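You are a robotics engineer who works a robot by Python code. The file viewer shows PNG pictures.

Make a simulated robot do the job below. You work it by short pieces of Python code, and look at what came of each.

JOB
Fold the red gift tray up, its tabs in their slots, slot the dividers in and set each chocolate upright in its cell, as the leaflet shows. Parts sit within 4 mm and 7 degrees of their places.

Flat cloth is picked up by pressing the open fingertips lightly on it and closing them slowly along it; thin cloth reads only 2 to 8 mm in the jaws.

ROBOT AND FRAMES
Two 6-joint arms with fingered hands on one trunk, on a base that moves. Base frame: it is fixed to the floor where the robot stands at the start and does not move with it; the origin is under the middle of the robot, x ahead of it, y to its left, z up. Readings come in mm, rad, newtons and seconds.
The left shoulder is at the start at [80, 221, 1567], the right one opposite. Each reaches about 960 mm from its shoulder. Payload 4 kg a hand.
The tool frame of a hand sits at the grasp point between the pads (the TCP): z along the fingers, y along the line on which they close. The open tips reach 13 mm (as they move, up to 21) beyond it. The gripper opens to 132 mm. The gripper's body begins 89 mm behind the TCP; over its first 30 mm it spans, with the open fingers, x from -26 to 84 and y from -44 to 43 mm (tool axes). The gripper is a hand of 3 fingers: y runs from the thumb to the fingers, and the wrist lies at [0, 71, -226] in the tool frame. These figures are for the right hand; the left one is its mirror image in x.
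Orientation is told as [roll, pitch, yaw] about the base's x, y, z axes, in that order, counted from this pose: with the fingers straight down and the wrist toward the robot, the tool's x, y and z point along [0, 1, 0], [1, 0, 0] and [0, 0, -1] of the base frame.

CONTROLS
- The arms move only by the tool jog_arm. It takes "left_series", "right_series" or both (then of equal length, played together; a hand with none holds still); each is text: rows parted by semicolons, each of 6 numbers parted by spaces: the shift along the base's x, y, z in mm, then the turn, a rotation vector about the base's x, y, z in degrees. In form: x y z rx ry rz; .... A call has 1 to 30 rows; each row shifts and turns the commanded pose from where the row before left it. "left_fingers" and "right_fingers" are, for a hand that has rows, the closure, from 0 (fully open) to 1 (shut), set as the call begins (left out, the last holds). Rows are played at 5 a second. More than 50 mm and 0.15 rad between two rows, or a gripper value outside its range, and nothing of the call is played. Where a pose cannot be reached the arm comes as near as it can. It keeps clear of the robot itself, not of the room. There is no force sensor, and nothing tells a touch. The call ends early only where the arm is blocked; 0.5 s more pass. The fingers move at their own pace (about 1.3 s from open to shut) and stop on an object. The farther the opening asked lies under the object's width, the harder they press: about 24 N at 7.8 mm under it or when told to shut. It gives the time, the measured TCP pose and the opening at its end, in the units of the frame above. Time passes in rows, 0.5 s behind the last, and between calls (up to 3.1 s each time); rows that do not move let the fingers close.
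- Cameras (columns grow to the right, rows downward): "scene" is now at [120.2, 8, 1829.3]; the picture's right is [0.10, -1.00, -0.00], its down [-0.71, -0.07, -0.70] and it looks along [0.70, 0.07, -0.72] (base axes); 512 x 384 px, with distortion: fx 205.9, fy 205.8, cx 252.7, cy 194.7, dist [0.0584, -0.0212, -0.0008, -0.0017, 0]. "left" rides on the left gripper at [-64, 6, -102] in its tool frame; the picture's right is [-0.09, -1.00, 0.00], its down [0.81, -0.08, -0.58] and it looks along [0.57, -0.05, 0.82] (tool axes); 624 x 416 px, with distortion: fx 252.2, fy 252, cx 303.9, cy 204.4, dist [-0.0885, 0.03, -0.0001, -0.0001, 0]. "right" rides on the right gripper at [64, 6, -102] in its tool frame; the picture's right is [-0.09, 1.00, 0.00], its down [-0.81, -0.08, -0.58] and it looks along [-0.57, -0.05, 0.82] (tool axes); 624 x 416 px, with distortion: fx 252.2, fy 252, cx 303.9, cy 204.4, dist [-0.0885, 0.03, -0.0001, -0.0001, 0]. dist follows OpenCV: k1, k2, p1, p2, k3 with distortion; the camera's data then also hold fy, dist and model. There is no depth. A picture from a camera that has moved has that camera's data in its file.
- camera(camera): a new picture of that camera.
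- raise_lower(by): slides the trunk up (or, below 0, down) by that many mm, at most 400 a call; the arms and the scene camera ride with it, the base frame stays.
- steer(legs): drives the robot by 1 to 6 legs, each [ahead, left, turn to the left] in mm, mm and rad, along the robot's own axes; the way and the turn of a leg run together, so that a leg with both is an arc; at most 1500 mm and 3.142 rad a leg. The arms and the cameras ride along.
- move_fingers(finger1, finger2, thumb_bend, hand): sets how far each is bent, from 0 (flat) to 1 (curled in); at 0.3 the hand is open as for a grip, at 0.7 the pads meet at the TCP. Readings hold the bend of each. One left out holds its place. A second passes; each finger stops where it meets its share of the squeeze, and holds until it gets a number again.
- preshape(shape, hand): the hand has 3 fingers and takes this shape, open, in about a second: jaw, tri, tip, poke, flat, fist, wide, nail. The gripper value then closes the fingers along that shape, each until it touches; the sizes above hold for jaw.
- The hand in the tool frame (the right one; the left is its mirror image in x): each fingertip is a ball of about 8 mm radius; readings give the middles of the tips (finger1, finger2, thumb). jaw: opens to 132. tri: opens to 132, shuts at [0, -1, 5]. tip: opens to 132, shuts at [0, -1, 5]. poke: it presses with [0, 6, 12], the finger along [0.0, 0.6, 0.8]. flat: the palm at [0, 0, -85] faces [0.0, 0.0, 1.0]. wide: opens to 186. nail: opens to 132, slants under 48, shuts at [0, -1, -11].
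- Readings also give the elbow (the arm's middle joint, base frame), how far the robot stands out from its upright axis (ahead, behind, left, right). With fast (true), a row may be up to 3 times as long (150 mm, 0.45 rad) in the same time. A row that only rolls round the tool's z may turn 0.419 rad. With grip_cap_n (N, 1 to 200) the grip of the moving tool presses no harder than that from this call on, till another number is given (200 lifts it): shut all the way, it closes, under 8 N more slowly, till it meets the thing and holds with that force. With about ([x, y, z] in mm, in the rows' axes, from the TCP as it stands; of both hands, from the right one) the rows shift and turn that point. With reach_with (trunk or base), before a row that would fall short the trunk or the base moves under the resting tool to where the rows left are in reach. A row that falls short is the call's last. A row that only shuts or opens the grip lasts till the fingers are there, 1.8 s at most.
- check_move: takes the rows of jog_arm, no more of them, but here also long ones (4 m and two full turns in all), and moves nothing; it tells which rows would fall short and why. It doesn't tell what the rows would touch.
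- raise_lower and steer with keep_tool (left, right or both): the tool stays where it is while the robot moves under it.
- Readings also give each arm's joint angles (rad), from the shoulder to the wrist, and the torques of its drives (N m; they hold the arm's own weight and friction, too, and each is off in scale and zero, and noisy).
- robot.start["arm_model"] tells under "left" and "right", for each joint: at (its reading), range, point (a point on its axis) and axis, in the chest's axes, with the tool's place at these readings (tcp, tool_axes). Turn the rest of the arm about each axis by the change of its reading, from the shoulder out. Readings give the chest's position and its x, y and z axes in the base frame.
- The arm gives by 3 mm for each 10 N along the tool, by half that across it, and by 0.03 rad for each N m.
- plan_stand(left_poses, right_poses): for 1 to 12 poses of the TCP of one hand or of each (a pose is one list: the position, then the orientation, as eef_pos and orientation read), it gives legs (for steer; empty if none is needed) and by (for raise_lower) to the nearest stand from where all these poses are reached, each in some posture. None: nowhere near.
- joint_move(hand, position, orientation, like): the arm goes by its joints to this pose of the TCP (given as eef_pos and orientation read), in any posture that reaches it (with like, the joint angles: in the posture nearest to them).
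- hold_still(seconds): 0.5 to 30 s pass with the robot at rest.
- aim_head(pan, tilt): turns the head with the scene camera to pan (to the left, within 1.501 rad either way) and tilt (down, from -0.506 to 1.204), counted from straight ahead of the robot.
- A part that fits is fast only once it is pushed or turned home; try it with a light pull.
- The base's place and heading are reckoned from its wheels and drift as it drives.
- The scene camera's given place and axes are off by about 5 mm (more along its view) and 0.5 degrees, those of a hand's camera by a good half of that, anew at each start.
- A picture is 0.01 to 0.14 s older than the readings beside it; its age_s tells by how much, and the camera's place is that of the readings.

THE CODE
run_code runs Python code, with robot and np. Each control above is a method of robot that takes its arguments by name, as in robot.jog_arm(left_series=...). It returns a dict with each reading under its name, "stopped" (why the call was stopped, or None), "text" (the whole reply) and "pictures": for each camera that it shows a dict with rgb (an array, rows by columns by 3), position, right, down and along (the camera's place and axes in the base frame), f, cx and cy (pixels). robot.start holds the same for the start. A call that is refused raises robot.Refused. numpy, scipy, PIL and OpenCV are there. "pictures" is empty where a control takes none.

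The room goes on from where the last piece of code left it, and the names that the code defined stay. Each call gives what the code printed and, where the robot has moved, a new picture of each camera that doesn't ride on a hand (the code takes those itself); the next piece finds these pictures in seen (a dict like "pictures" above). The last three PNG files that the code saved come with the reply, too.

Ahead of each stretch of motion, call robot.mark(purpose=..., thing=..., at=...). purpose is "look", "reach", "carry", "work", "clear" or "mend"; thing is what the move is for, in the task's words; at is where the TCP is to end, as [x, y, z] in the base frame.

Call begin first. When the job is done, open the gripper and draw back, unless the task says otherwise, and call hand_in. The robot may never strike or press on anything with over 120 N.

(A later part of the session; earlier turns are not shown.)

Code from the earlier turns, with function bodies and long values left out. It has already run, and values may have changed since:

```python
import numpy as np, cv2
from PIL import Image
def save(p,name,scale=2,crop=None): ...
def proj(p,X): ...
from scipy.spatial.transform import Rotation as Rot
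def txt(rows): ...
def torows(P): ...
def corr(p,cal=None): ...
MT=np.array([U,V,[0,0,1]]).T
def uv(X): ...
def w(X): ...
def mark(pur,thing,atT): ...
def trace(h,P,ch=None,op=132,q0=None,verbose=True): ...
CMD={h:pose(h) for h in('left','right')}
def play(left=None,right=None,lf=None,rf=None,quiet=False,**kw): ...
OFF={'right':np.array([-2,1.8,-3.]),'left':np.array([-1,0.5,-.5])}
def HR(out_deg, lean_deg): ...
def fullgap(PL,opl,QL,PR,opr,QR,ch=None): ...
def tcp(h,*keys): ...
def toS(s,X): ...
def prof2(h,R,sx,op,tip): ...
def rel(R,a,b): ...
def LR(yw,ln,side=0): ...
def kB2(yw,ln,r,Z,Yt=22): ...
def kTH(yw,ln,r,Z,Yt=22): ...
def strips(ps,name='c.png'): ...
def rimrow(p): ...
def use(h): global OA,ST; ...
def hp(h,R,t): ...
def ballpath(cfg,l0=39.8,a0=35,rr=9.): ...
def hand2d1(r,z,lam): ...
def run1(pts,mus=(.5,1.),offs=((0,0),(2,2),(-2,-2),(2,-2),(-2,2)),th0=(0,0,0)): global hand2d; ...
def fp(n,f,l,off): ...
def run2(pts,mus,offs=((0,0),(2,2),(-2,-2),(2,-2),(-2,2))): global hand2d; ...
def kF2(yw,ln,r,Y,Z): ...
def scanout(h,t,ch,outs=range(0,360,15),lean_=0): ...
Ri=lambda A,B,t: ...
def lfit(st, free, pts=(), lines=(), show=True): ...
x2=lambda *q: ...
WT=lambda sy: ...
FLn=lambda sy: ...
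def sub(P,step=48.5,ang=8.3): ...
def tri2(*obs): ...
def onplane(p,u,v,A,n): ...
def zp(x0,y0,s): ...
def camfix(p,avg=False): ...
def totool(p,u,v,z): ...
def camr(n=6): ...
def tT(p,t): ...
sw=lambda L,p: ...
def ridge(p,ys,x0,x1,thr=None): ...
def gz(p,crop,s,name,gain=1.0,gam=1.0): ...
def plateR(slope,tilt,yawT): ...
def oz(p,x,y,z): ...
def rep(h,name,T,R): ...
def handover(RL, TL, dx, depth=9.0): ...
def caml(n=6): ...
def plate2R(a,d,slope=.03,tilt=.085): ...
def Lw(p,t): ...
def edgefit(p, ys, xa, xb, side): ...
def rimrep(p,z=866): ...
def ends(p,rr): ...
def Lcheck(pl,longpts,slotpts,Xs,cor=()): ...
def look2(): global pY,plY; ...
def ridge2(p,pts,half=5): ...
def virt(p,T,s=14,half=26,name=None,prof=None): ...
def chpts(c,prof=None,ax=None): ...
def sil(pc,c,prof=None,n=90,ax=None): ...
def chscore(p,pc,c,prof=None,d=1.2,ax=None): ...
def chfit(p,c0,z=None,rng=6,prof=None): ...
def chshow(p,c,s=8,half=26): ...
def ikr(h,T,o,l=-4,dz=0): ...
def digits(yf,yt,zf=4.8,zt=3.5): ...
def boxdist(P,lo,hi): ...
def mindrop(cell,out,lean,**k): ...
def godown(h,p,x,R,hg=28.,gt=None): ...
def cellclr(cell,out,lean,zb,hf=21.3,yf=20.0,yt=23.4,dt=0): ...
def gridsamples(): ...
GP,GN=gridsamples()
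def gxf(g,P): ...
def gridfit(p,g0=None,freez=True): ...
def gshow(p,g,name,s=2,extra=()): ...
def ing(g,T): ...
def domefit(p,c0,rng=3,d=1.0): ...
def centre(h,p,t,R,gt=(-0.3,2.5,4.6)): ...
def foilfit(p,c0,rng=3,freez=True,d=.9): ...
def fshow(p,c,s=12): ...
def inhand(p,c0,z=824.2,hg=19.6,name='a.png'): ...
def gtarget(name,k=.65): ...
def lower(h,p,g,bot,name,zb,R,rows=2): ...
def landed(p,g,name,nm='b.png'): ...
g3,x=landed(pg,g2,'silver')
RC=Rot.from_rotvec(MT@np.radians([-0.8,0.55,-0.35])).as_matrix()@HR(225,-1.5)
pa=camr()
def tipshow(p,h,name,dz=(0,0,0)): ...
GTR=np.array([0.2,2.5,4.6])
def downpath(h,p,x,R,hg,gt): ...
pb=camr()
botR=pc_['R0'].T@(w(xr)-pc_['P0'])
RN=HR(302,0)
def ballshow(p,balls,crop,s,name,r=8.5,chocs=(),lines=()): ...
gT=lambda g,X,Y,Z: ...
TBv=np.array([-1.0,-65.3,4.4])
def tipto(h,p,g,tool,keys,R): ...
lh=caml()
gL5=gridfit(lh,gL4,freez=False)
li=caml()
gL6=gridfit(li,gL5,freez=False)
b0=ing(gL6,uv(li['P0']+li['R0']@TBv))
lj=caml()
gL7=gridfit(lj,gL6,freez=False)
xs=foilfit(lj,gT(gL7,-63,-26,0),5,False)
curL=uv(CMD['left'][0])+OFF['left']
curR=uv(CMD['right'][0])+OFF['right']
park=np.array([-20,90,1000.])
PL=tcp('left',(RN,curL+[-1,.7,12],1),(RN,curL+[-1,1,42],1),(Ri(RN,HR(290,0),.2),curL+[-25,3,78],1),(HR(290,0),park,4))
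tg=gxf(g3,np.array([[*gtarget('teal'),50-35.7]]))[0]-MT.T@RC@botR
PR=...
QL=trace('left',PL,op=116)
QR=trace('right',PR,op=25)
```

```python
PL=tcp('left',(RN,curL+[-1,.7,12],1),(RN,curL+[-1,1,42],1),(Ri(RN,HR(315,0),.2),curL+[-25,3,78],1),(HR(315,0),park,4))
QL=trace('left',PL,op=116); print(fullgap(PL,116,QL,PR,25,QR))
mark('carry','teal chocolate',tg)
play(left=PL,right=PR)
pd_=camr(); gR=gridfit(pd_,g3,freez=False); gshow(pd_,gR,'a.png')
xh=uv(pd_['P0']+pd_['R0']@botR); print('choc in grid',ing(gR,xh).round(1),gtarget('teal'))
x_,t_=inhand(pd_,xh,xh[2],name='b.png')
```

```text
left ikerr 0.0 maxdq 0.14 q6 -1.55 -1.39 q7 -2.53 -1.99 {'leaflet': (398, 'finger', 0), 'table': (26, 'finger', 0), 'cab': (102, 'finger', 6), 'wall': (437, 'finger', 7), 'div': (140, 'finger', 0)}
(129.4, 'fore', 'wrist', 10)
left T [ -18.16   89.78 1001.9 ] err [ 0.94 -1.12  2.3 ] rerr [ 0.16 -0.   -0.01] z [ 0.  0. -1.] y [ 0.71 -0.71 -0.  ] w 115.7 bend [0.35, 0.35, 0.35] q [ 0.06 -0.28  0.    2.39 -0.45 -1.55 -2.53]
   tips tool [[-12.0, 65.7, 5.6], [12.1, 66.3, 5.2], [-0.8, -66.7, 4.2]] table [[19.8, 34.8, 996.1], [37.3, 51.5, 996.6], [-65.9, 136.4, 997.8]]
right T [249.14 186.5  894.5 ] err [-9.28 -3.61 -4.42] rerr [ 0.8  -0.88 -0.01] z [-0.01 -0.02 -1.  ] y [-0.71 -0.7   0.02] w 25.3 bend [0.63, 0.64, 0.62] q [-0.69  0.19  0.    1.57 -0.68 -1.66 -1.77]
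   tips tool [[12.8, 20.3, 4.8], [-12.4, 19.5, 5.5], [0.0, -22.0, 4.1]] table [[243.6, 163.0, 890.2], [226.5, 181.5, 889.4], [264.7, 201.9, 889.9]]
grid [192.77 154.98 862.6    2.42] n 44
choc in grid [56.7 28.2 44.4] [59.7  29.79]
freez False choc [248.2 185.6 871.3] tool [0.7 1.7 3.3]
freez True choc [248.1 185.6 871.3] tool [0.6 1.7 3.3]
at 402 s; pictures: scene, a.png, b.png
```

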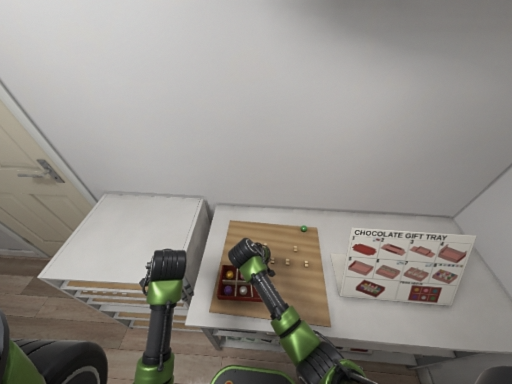

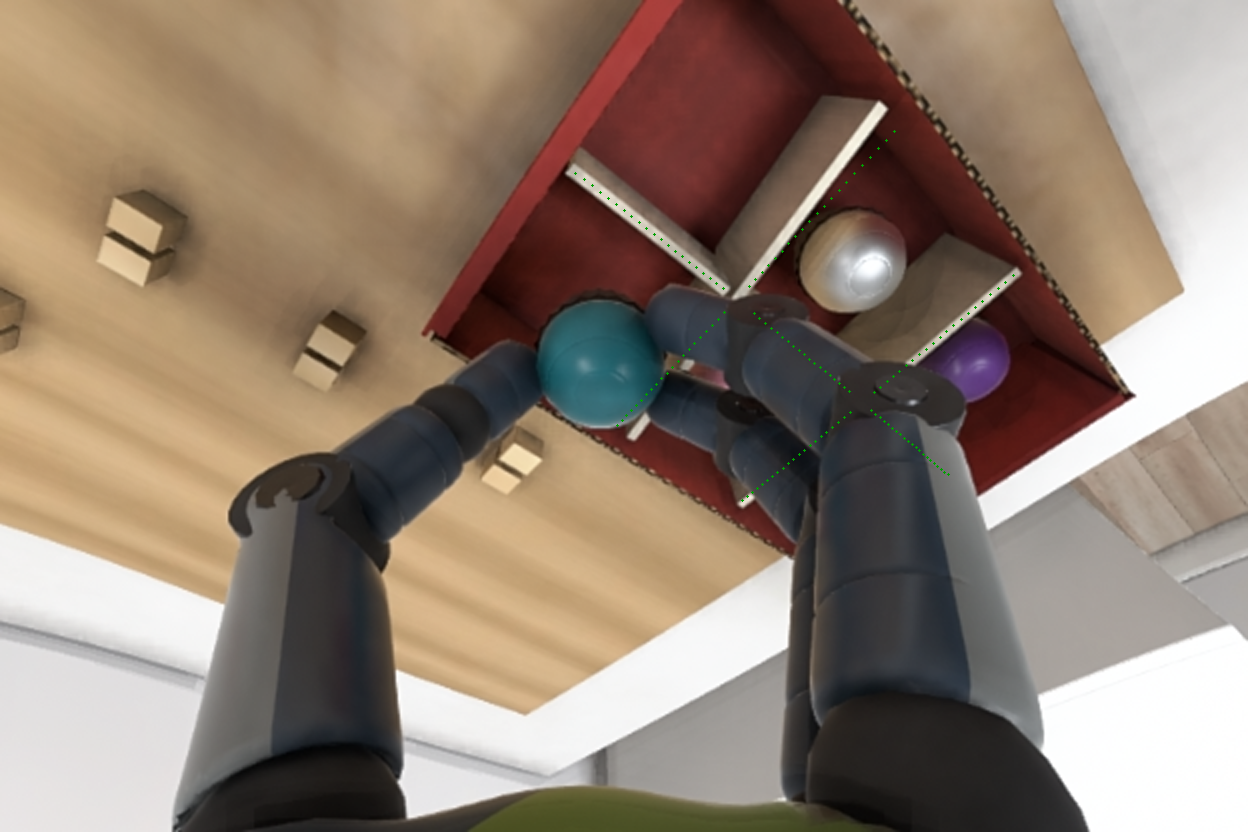

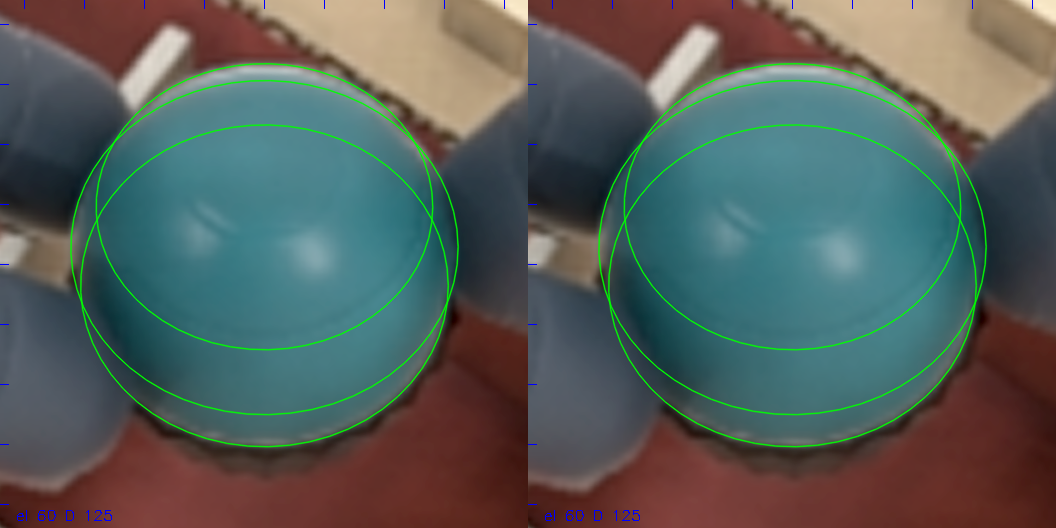

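```python
def gortho(p,g,Z,X0,X1,Y0,Y1,s,name=None,marks=(),gam=.8):
    xx,yy=np.meshgrid(np.arange(X0,X1,1/s),np.arange(Y1,Y0,-1/s)); X=gxf(g,np.stack([xx.ravel(),yy.ravel(),np.full(xx.size,Z-35.7)],1))
    q=proj(corr(p),w(X)).reshape(xx.shape+(2,)).astype('f4'); im=cv2.remap(p['rgb'],q[...,0],q[...,1],cv2.INTER_CUBIC); im=(255*(im/255.)**gam).astype(np.uint8)
    for a in np.arange(np.ceil(X0/10)*10,X1,10): c=int(round((a-X0)*s)); cv2.line(im,(c,0),(c,10),(0,255,255),1); cv2.putText(im,'%g'%a,(c-10,24),0,.42,(0,255,255),1)
    for a in np.arange(np.ceil(Y0/10)*10,Y1,10): c=int(round((Y1-a)*s)); cv2.line(im,(0,c),(10,c),(0,255,255),1); cv2.putText(im,'%g'%a,(12,c+4),0,.42,(0,255,255),1)
    for a,b in marks: cv2.drawMarker(im,(int(round((a-X0)*s)),int(round((Y1-b)*s))),(0,200,0),cv2.MARKER_CROSS,11,1)
    if name: Image.fromarray(im).save(name)
    return im
print(np.abs(GP).max(0), sorted(set(np.round(GP[np.abs(GP[:,1])>5][:,0],1))))
gortho(pd_,gR,35.7,-45,110,-75,70,7,'a.png',marks=[(30.3,0),(87,0),(30.3,-57),(-30,-57),(30.3,57),(-30,57)])
xs=foilfit(pd_,gT(gR,0,-29,0),4,True); print('silver',ing(gR,xs).round(1))
```

```text
[85. 55.  0.] [np.float64(-29.7), np.float64(29.7)]
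silver [ -1.  -28.3  -1.3]
at 402 s; pictures: a.png
```

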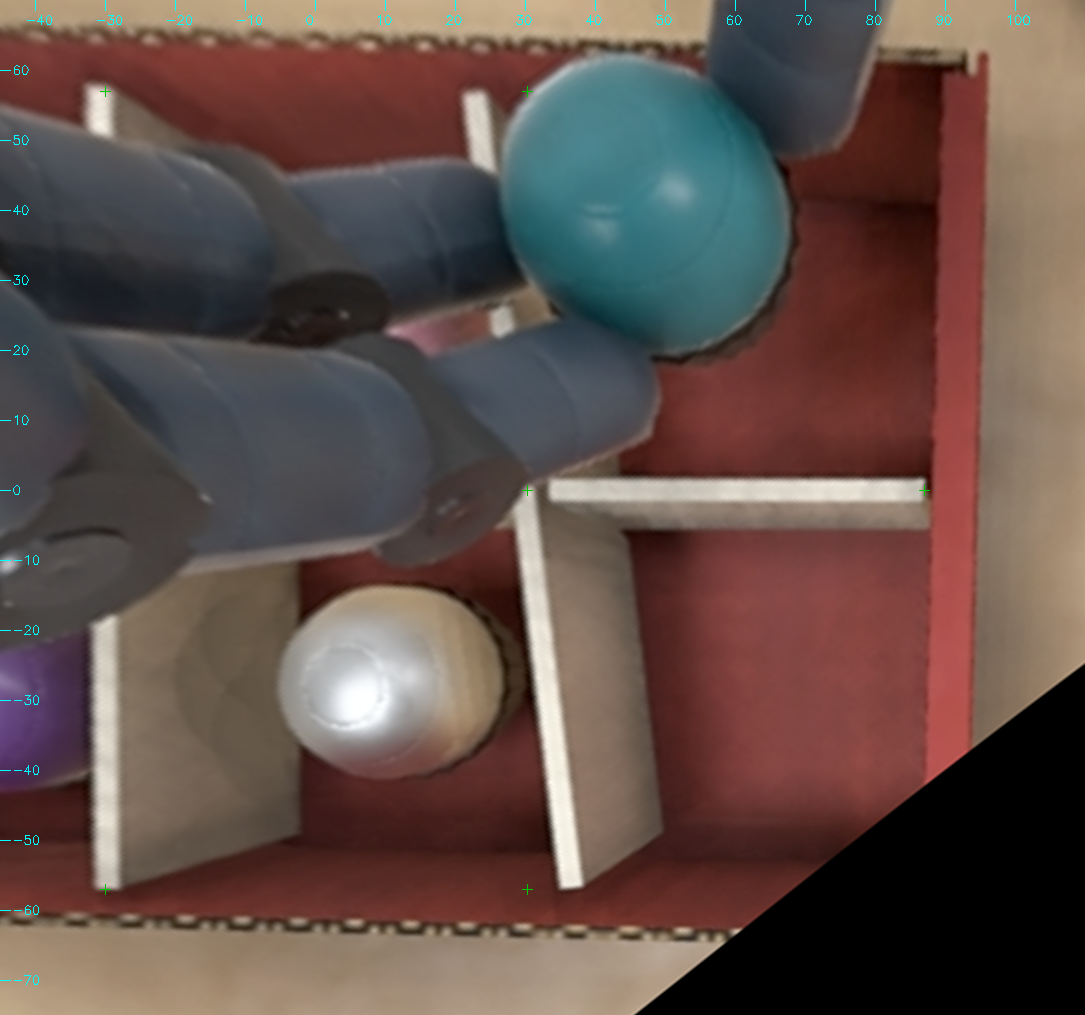

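```python
pe_,gR2=lower('right',pd_,gR,botR,'teal',28.7,RC)
gshow(pe_,gR2,'a.png')
```

```text
move [  2.9   1.7 -15.7]
right T [251.33 188.74 882.2 ] err [-9.98 -3.08 -0.99] rerr [ 0.72 -0.8  -0.01] z [-0.01 -0.02 -1.  ] y [-0.71 -0.7   0.02] w 25.3 bend [0.63, 0.64, 0.62] q [-0.68  0.19  0.    1.53 -0.67 -1.62 -1.75]
   tips tool [[12.8, 20.3, 4.8], [-12.4, 19.5, 5.5], [0.0, -22.0, 4.1]] table [[245.8, 165.3, 877.9], [228.7, 183.8, 877.1], [266.9, 204.1, 877.6]]
grid [191.09 154.82 862.6    2.83] n 38
now [60.5 29.5 31.8] target [59.7 29.8]
at 403 s; pictures: scene, a.png
```

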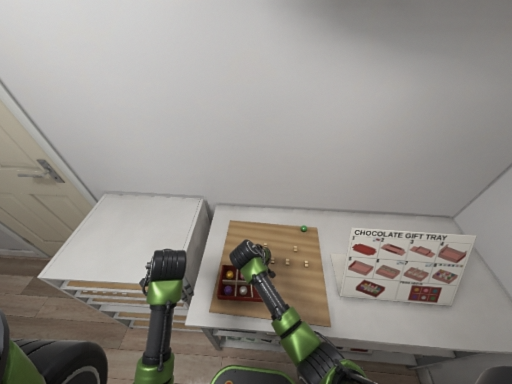

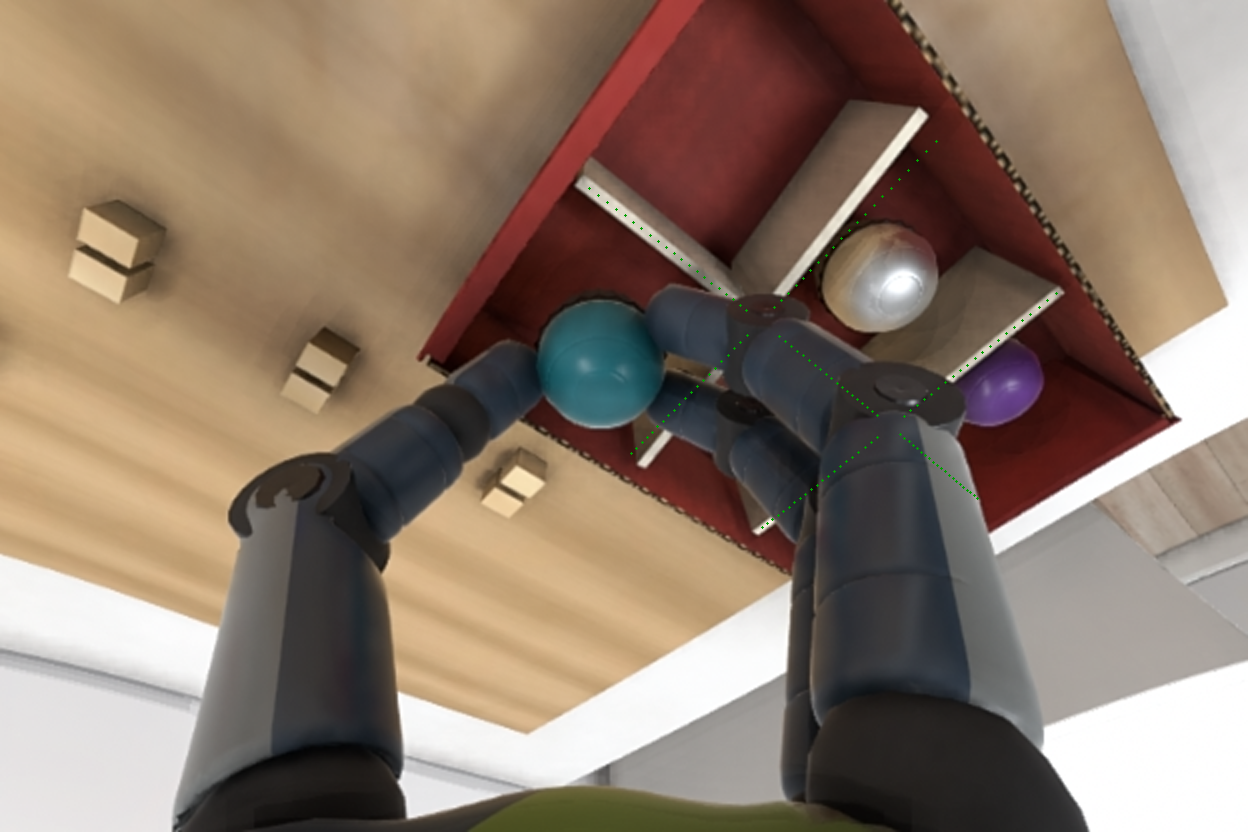

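```python
cur=uv(CMD['right'][0])+OFF['right']
play(right=tcp('right',(RC,cur+[-.6,.3,-2.7],1)))
pe_=camr(); gR2=gridfit(pe_,gR2,freez=False); print(ing(gR2,uv(pe_['P0']+pe_['R0']@botR)).round(1))
gortho(pe_,gR2,35.7,-45,110,-75,70,6,'a.png',marks=[(30.3,0),(87,0),(30.3,-57),(-30,-57),(30.3,57),(-30,57)]);
```

```text
right T [250.77 190.37 878.6 ] err [-9.94 -1.75 -1.89] rerr [ 0.72 -0.8  -0.01] z [-0.01 -0.02 -1.  ] y [-0.71 -0.7   0.02] w 25.3 bend [0.63, 0.64, 0.62] q [-0.68  0.19  0.    1.52 -0.67 -1.62 -1.75]
   tips tool [[12.8, 20.3, 4.8], [-12.4, 19.5, 5.5], [0.0, -22.0, 4.1]] table [[245.2, 166.9, 874.3], [228.1, 185.4, 873.5], [266.4, 205.7, 874.0]]
grid [191.16 154.97 862.6    2.61] n 39
[59.8 30.2 28.7]
at 403 s; pictures: scene, a.png
```

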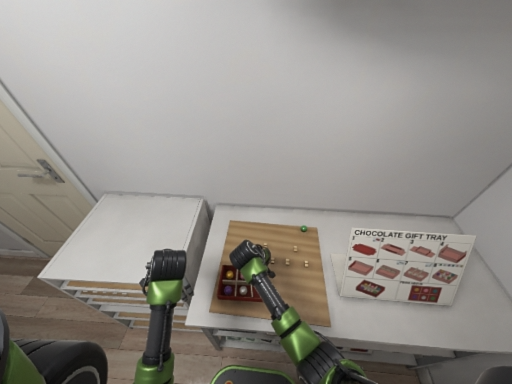

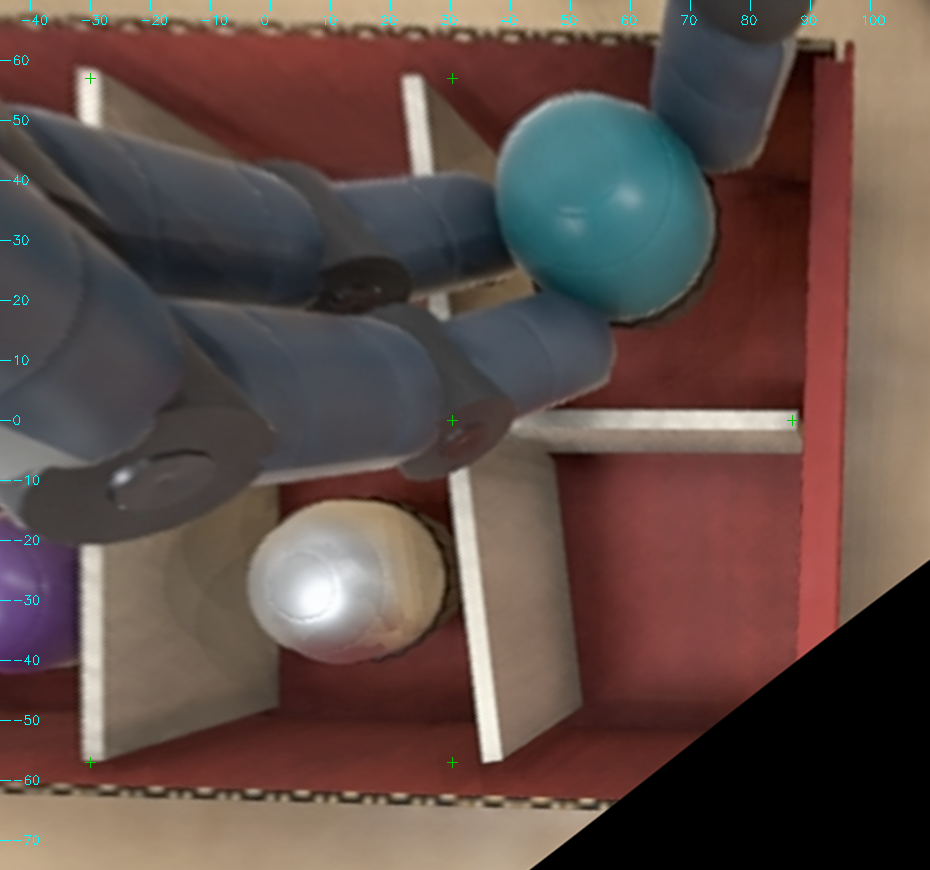

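```python
mark('clear','teal chocolate',uv(CMD['right'][0])+OFF['right'])
play(right=[CMD['right']]*2,rf=1-32/132)
pf_=camr(); gR3,xt=landed(pf_,gR2,'teal'); gshow(pf_,gR3,'a.png')
```

```text
right T [250.8  190.51 878.8 ] err [-9.9  -1.61 -1.69] rerr [ 0.72 -0.8  -0.01] z [-0.01 -0.02 -1.  ] y [-0.71 -0.7   0.02] w 31.3 bend [0.61, 0.6, 0.6] q [-0.68  0.19  0.    1.52 -0.67 -1.62 -1.75]
   tips tool [[13.0, 23.5, 5.3], [-12.2, 23.9, 6.1], [0.2, -24.6, 3.7]] table [[243.1, 164.6, 874.1], [225.1, 182.3, 873.2], [268.4, 207.6, 874.5]]
grid [191.05 154.12 862.6    3.16] n 36
teal at [56.1 32.4  0. ] target [59.7 29.8]
at 404 s; pictures: scene, b.png, a.png
```

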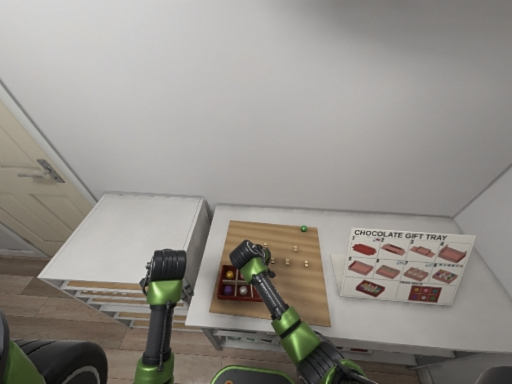

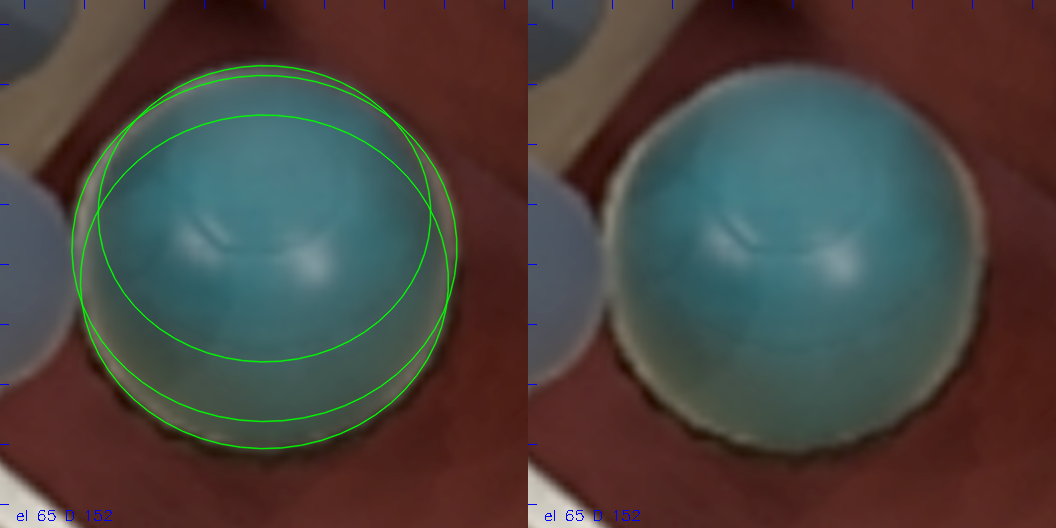

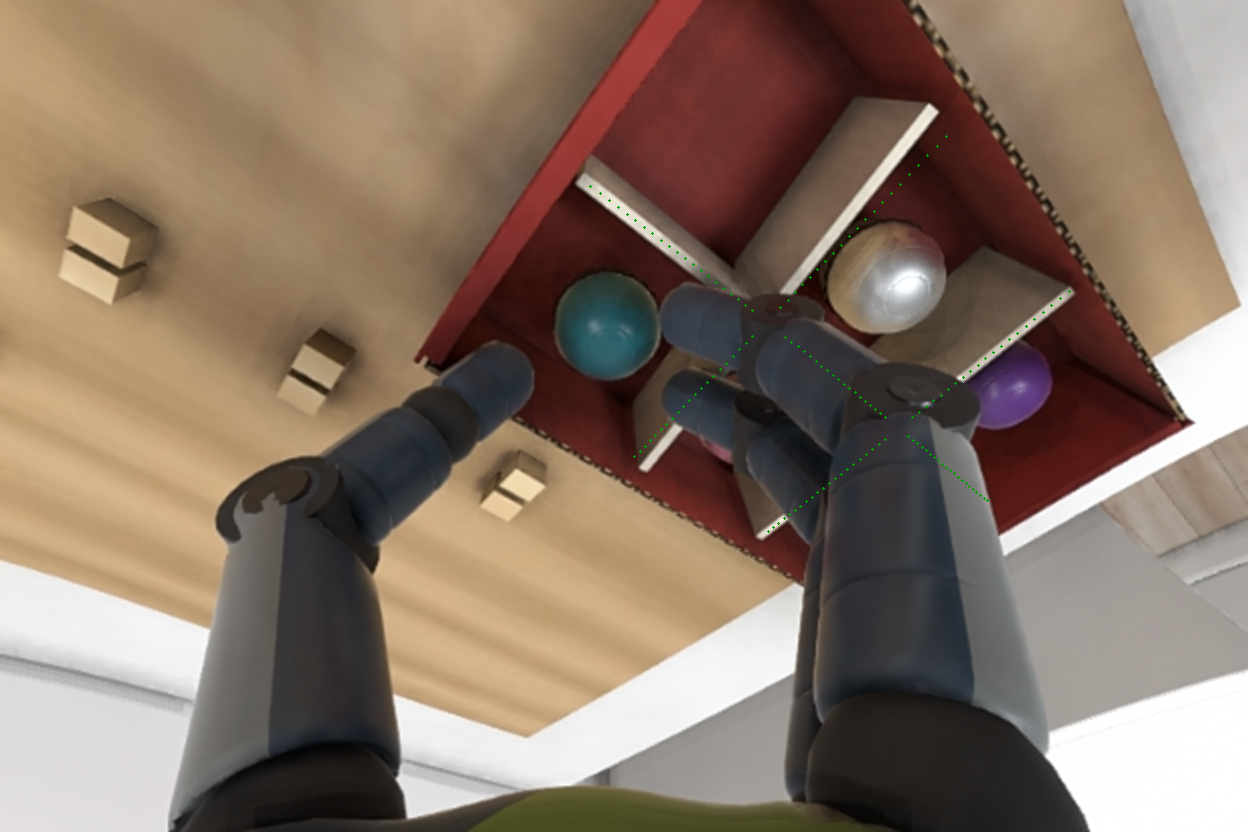

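```python
RG=HR(270,-1.5)
# the right hand sits about (0.75,-0.8) deg off its command; keep the same true tilt as RC gave
print((MT.T@RC).round(3)); print((MT.T@HR(225,-1.5)).round(3))
for o in (255,262,270): print(o,ikr('right',(464,452,848),o,-1.5),ikr('right',(464,452,885),o,-1.5),ikr('right',(252,128,882),o,-1.5))
for q in (pa,pb):
    x=foilfit(q,[464,452,824.2],5,False); print(x.round(1))
print(robot.start['arm_model']['right']['range'])
```

```text
[[ 0.7  -0.71 -0.03]
 [-0.71 -0.7  -0.03]
 [ 0.    0.04 -1.  ]]
[[ 0.71 -0.71 -0.02]
 [-0.71 -0.71 -0.02]
 [ 0.    0.03 -1.  ]]
255 [-0.07  0.8   0.45 -0.34 -0.63 -2.6 ] e0 [-0.07  0.71  0.73 -0.28 -0.81 -2.69] e0 [-0.74 -0.01  1.78 -0.55 -1.39 -2.16] e0
262 [-0.06  0.78  0.48 -0.2  -0.61 -2.82] e0 [-0.06  0.7   0.75 -0.16 -0.79 -2.88] e0 [-0.72 -0.03  1.8  -0.5  -1.32 -2.28] e0
270 [-0.04  0.77  0.5  -0.04 -0.6  -3.08] e0 [-0.04  0.69  0.76 -0.03 -0.78 -3.09] e0 [-0.71 -0.04  1.82 -0.43 -1.25 -2.42] e0
[464.8 452.1 824.2]
[464.3 452.  824.2]
[[-1.8675, 1.8675], [-1.15192, 2.16421], [0.0, 0.0], [0.03491, 2.56563], [-2.86234, 2.86234], [-2.00713, 2.00713], [-3.00197, 3.00197]]
at 404 s; pictures: none, as the robot has not moved
```

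```python
def HRc(o,l,er=(.72,-.8,0)): return Rot.from_rotvec(-np.radians(MT@np.array(er))).as_matrix()@HR(o,l)
RGp=HRc(256,-1.2); RG=HRc(270,-1.2)
cur=uv(CMD['right'][0])+OFF['right']; e=np.array([-3.,-3.5,-4.])
tg=np.array([464.5,452,824.2+19.6])-MT.T@RGp@GTR+[0,0,32]-e; print(tg)
P=tcp('right',(RC,cur+[0,0,16],1),(Ri(RC,RGp,.1),cur+[16,20,28],1),(Ri(RC,RGp,.92),tg+[-14,-17,8],7),(RGp,tg,1))
Q=trace('right',P,op=32); print(max(np.linalg.norm(a[0]-b[0]) for a,b in zip(P[:-1],P[1:])))
print(robot.check_move(right_series=txt(torows(P)))['text'][:400])
```

```text
[468.   458.12 884.31]
right ikerr 0.0 maxdq 0.20 q6 -1.64 -0.78 q7 -2.75 -1.78 {'leaflet': (87, 'fore', 10), 'table': (41, 'finger', 0), 'cab': (289, 'finger', 0), 'wall': (80, 'finger', 10), 'div': (23, 'finger', 7)}
41.98695852017909
every row is in reach
right fingertips at the last pose, as now bent (base frame): [[1188.0, 142.0, 877.0], [1169.0, 158.0, 876.0], [1211.0, 186.0, 877.0]]
at 404 s; pictures: scene
```

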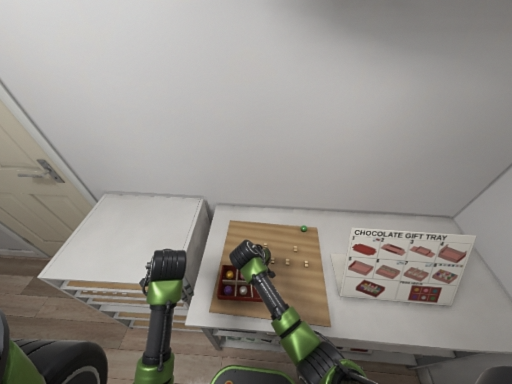

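```python
mark('reach','green chocolate',tg)
play(right=P)
pa=camr(); xr,tr=inhand(pa,[464.5,452],824.2,name='a.png'); save(pa,'b.png',2)
```

```text
right T [465.   451.11 880.1 ] err [-10.99  -5.51  -3.41] rerr [ 0.69 -0.2   0.13] z [-0.02 -0.02 -1.  ] y [-0.24 -0.97  0.02] w 32.0 bend [0.61, 0.6, 0.6] q [-0.07  0.67  0.    0.79 -0.24 -0.82 -2.73]
   tips tool [[13.0, 23.5, 5.3], [-12.2, 23.9, 6.1], [0.2, -24.6, 3.7]] table [[471.9, 425.1, 875.2], [447.3, 430.7, 874.7], [471.0, 474.9, 875.8]]
freez False choc [464.9 451.7 824.2] tool [ 0.7 -1.4 36.3]
freez True choc [463.5 452.1 820.1] tool [-0.6 -1.5 40.4]
at 407 s; pictures: scene, a.png, b.png
```

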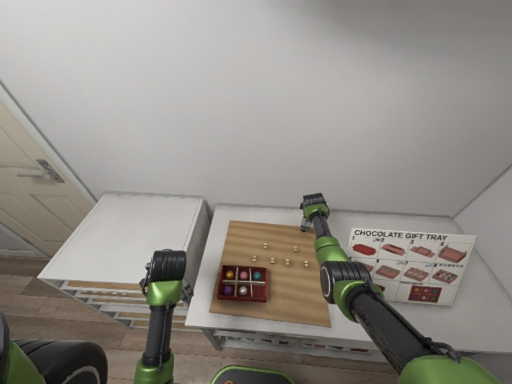

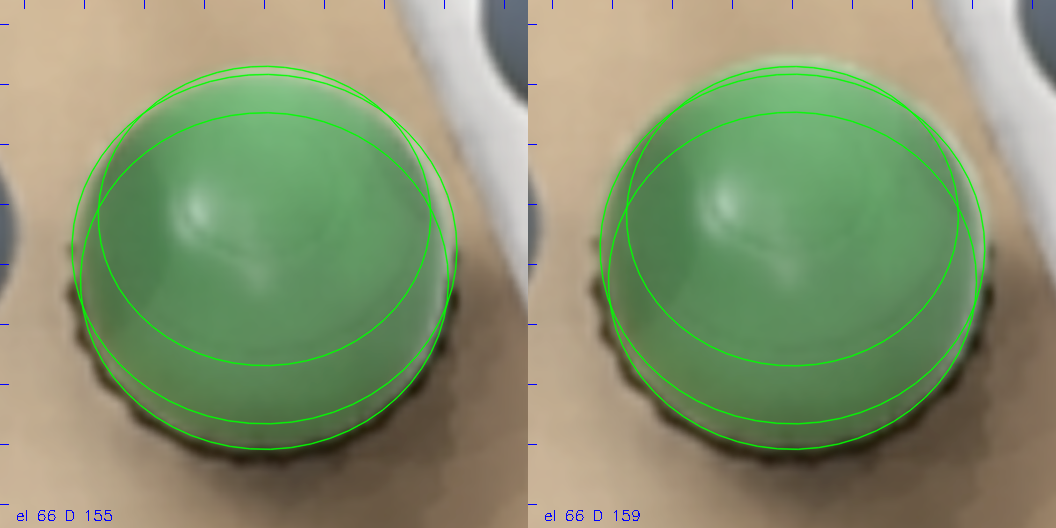

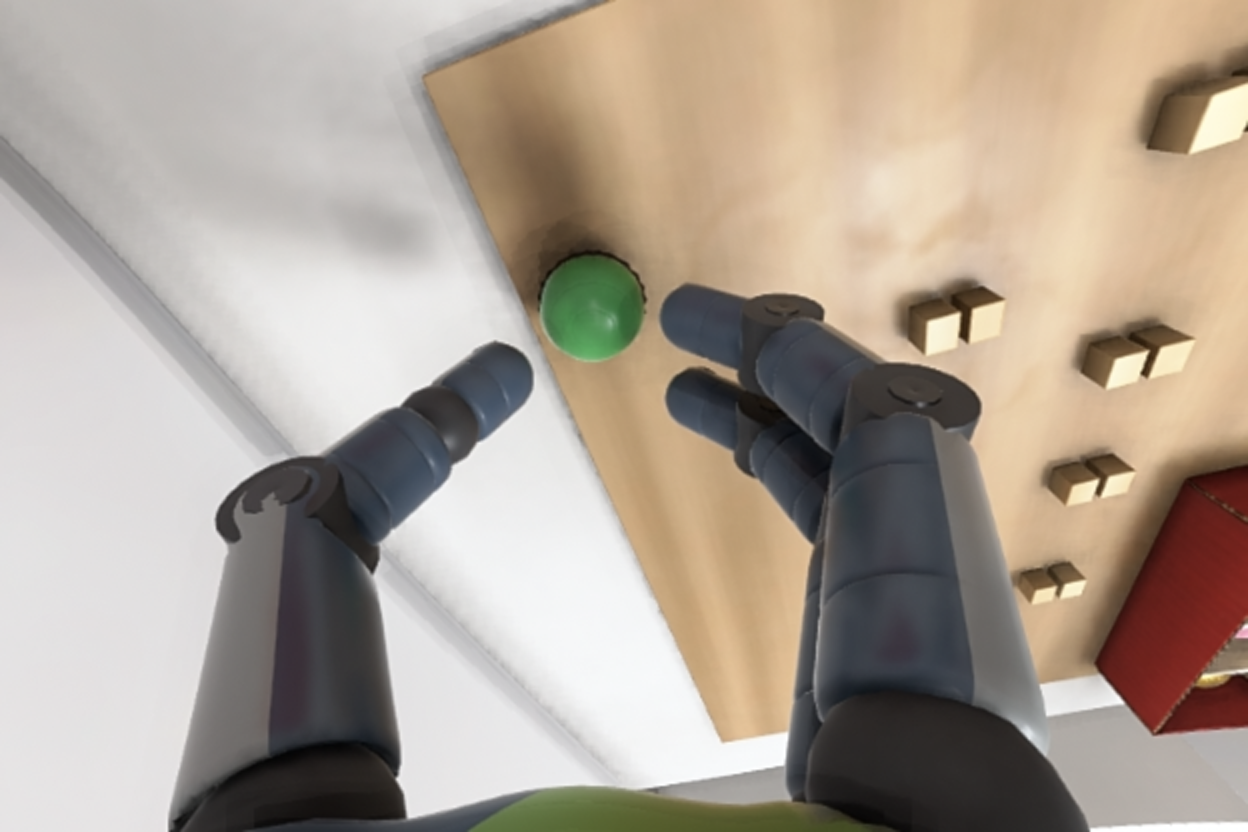

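```python
PR,tr_=downpath('right',pa,xr,RGp,19.6,GTR)
play(right=PR,rf=1-38.5/132)
pb=camr(); xr,tr=inhand(pb,xr,824.2,name='a.png'); save(pb,'c.png',4,(190,100,410,260))
```

```text
right d [  0.9   2.9 -31.8]
right T [466.05 456.03 849.6 ] err [-10.83  -3.54  -2.12] rerr [ 0.8  -0.23  0.13] z [-0.01 -0.02 -1.  ] y [-0.24 -0.97  0.02] w 38.1 bend [0.58, 0.58, 0.58] q [-0.07  0.75  0.    0.54 -0.29 -0.66 -2.67]
   tips tool [[11.8, 27.6, 4.4], [-11.8, 27.1, 5.9], [-0.9, -27.8, 3.2]] table [[470.8, 426.3, 845.7], [448.0, 432.4, 844.4], [471.8, 483.2, 845.8]]
freez False choc [465.4 452.  824.2] tool [0.6 4.2 5.4]
freez True choc [464.7 452.2 822.3] tool [-0.1  4.2  7.2]
at 409 s; pictures: scene, a.png, c.png
```

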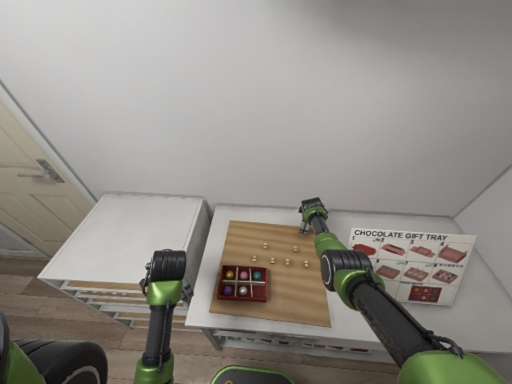

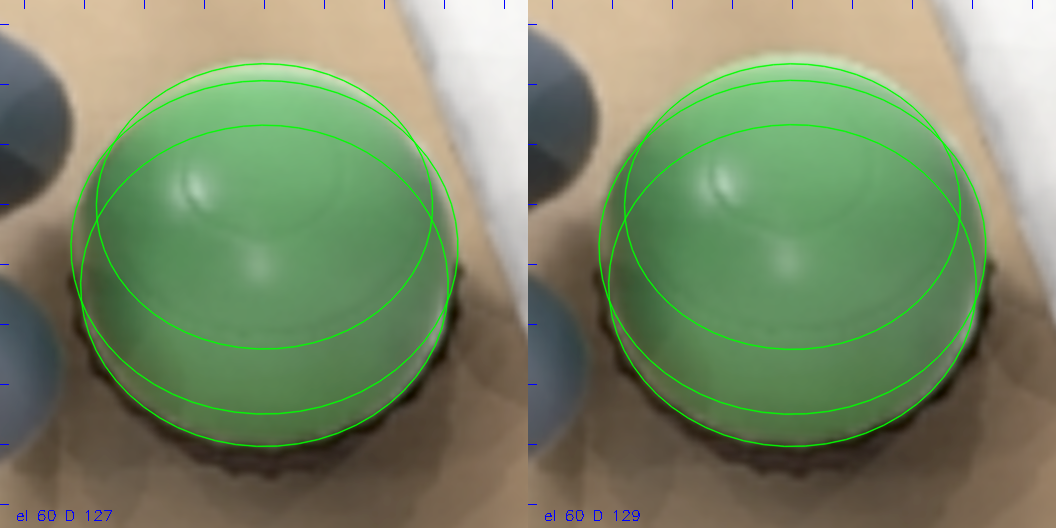

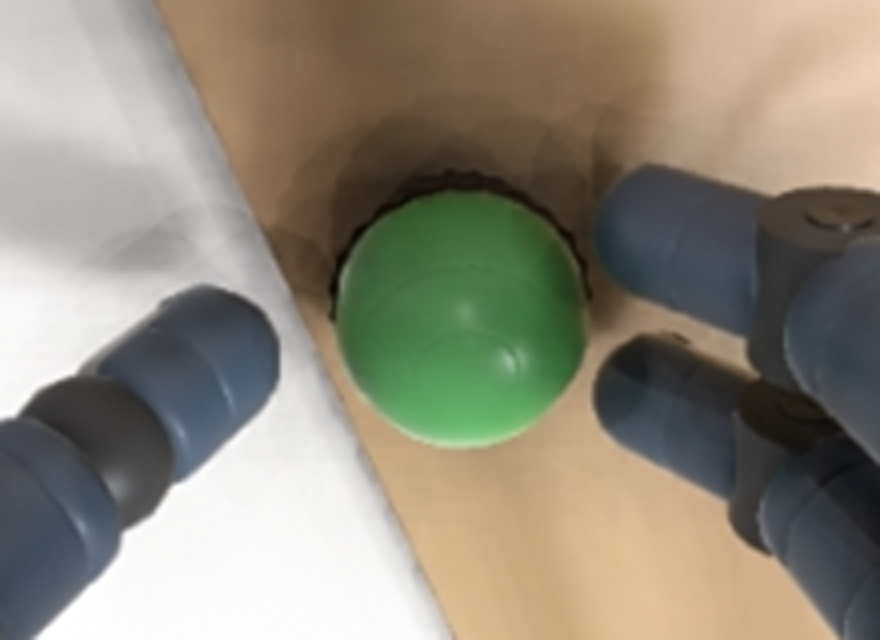

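```python
cur=uv(CMD['right'][0])+OFF['right']; d=MT.T@pb['R0']@(tr-np.array([.4,2.2,4.6])); print(d)
play(right=tcp('right',(RGp,cur+d,1),(RGp,cur+d,1)),rf=1,grip_cap_n=4)
pc_=camr(); xr,tr=inhand(pc_,xr,824.2,name='a.png'); save(pc_,'c.png',4,(190,100,410,260))
```

```text
[-0.34 -1.99 -0.72]
right T [465.9  454.24 848.1 ] err [-10.65  -3.35  -2.91] rerr [ 0.8  -0.23  0.13] z [-0.01 -0.02 -1.  ] y [-0.24 -0.97  0.02] w 22.9 bend [0.62, 0.63, 0.63] q [-0.07  0.74  0.    0.57 -0.29 -0.67 -2.67]
   tips tool [[11.8, 20.3, 6.7], [-12.9, 19.5, 5.5], [0.2, -21.9, 4.5]] table [[472.4, 431.6, 841.7], [448.6, 438.3, 843.2], [471.3, 475.4, 843.1]]
freez False choc [465.2 451.8 824.2] tool [-0.2  1.8  4.4]
freez True choc [464.4 452.  821.9] tool [-1.   1.7  6.6]
at 410 s; pictures: scene, a.png, c.png
```

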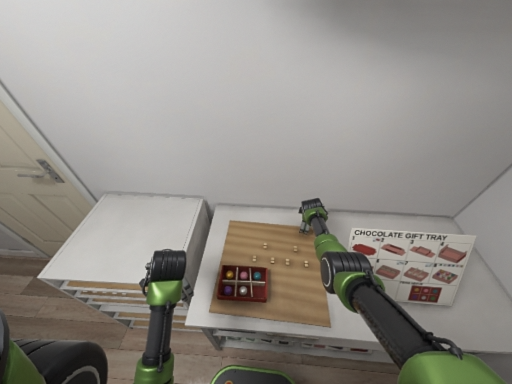

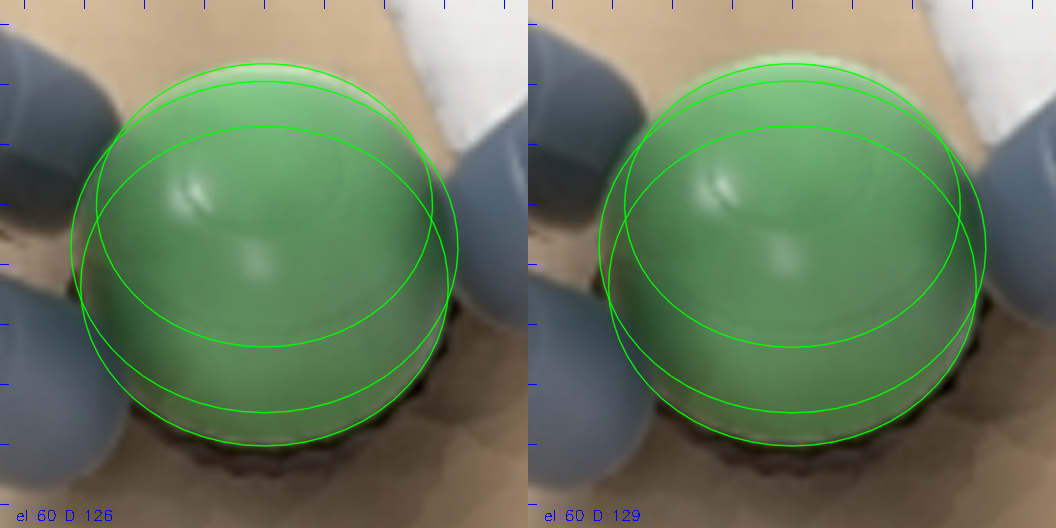

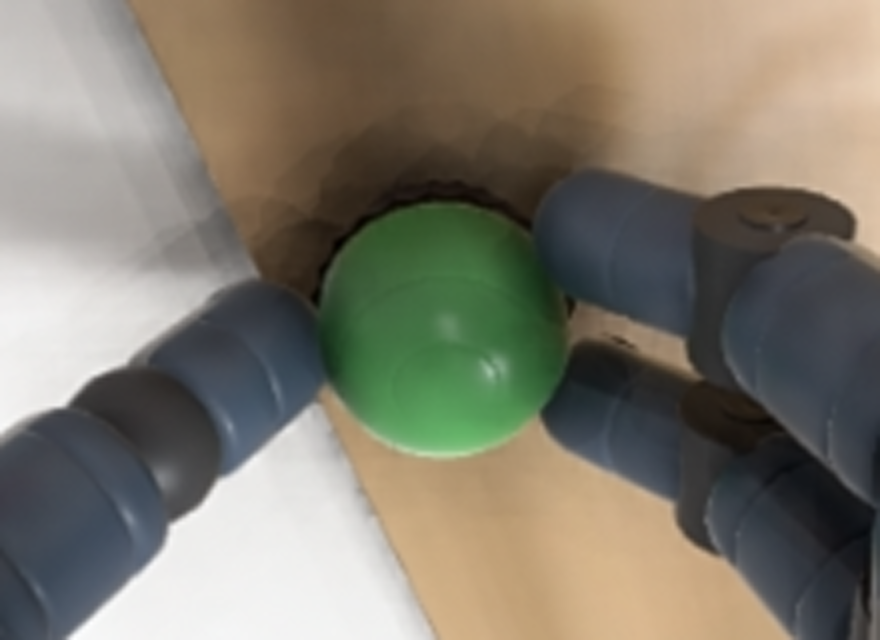

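```python
botR=pc_['R0'].T@(w(xr)-pc_['P0']); print(botR)
RG=HRc(271,-1.2,(.78,-.3,0))
cur=uv(CMD['right'][0])+OFF['right']; e=np.array([-1.3,-4.5,-4.5])
tg=gxf(gR2,np.array([[*gtarget('green'),51-35.7]]))[0]-MT.T@RG@botR-e; print(tg)
P=tcp('right',(RGp,cur+[0,0,10],1),(RGp,cur+[-4,-7,32],1),(Ri(RGp,RG,.1),cur+[-22,-35,54],1),(Ri(RGp,RG,.95),tg+[14,21,3],7),(RG,tg,1))
Q=trace('right',P,op=25); print(max(np.linalg.norm(a[0]-b[0]) for a,b in zip(P[:-1],P[1:])))
P=sub(P); print(len(P))
mark('carry','green chocolate',tg)
play(right=P)
pd_=camr(); gR=gridfit(pd_,gR2,freez=False); gshow(pd_,gR,'a.png')
xh=uv(pd_['P0']+pd_['R0']@botR); print('choc in grid',ing(gR,xh).round(1),gtarget('green'))
x_,t_=inhand(pd_,xh,xh[2],name='b.png')
gortho(pd_,gR,35.7,-45,110,-75,70,6,'c.png',marks=[(30.3,0),(87,0),(30.3,-57),(-30,-57),(30.3,57),(-30,57)]);
```

```text
[-0.01  1.41 23.95]
[252.64 133.92 906.28]
right ikerr 0.0 maxdq 0.29 q6 -1.3 -0.59 q7 -2.79 -2.49 {'leaflet': (82, 'fore', 0), 'table': (12, 'finger', 0), 'cab': (311, 'finger', 11), 'wall': (80, 'finger', 1), 'div': (31, 'finger', 5)}
46.25354851362697
12
right T [251.68 130.07 906.9 ] err [-8.96 -2.34  1.42] rerr [0.94 0.05 0.27] z [-0.01 -0.02 -1.  ] y [ 0.02 -1.    0.02] w 23.8 bend [0.63, 0.63, 0.62] q [-0.7  -0.05  0.    1.9  -0.42 -1.3  -2.47]
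   tips tool [[12.1, 19.4, 5.2], [-12.2, 19.3, 4.8], [-0.4, -21.5, 4.3]] table [[264.2, 110.9, 902.0], [239.9, 110.4, 902.5], [250.8, 151.5, 902.2]]
grid [191.48 154.64 862.6    2.33] n 97
choc in grid [ 59.8 -28.7  55.9] [ 58.74 -30.5 ]
freez False choc [252.1 128.2 882.8] tool [-0.5  1.9  4.4]
freez True choc [251.9 128.3 882.5] tool [-0.6  1.8  4.6]
at 413 s; pictures: scene, a.png, b.png, c.png
```

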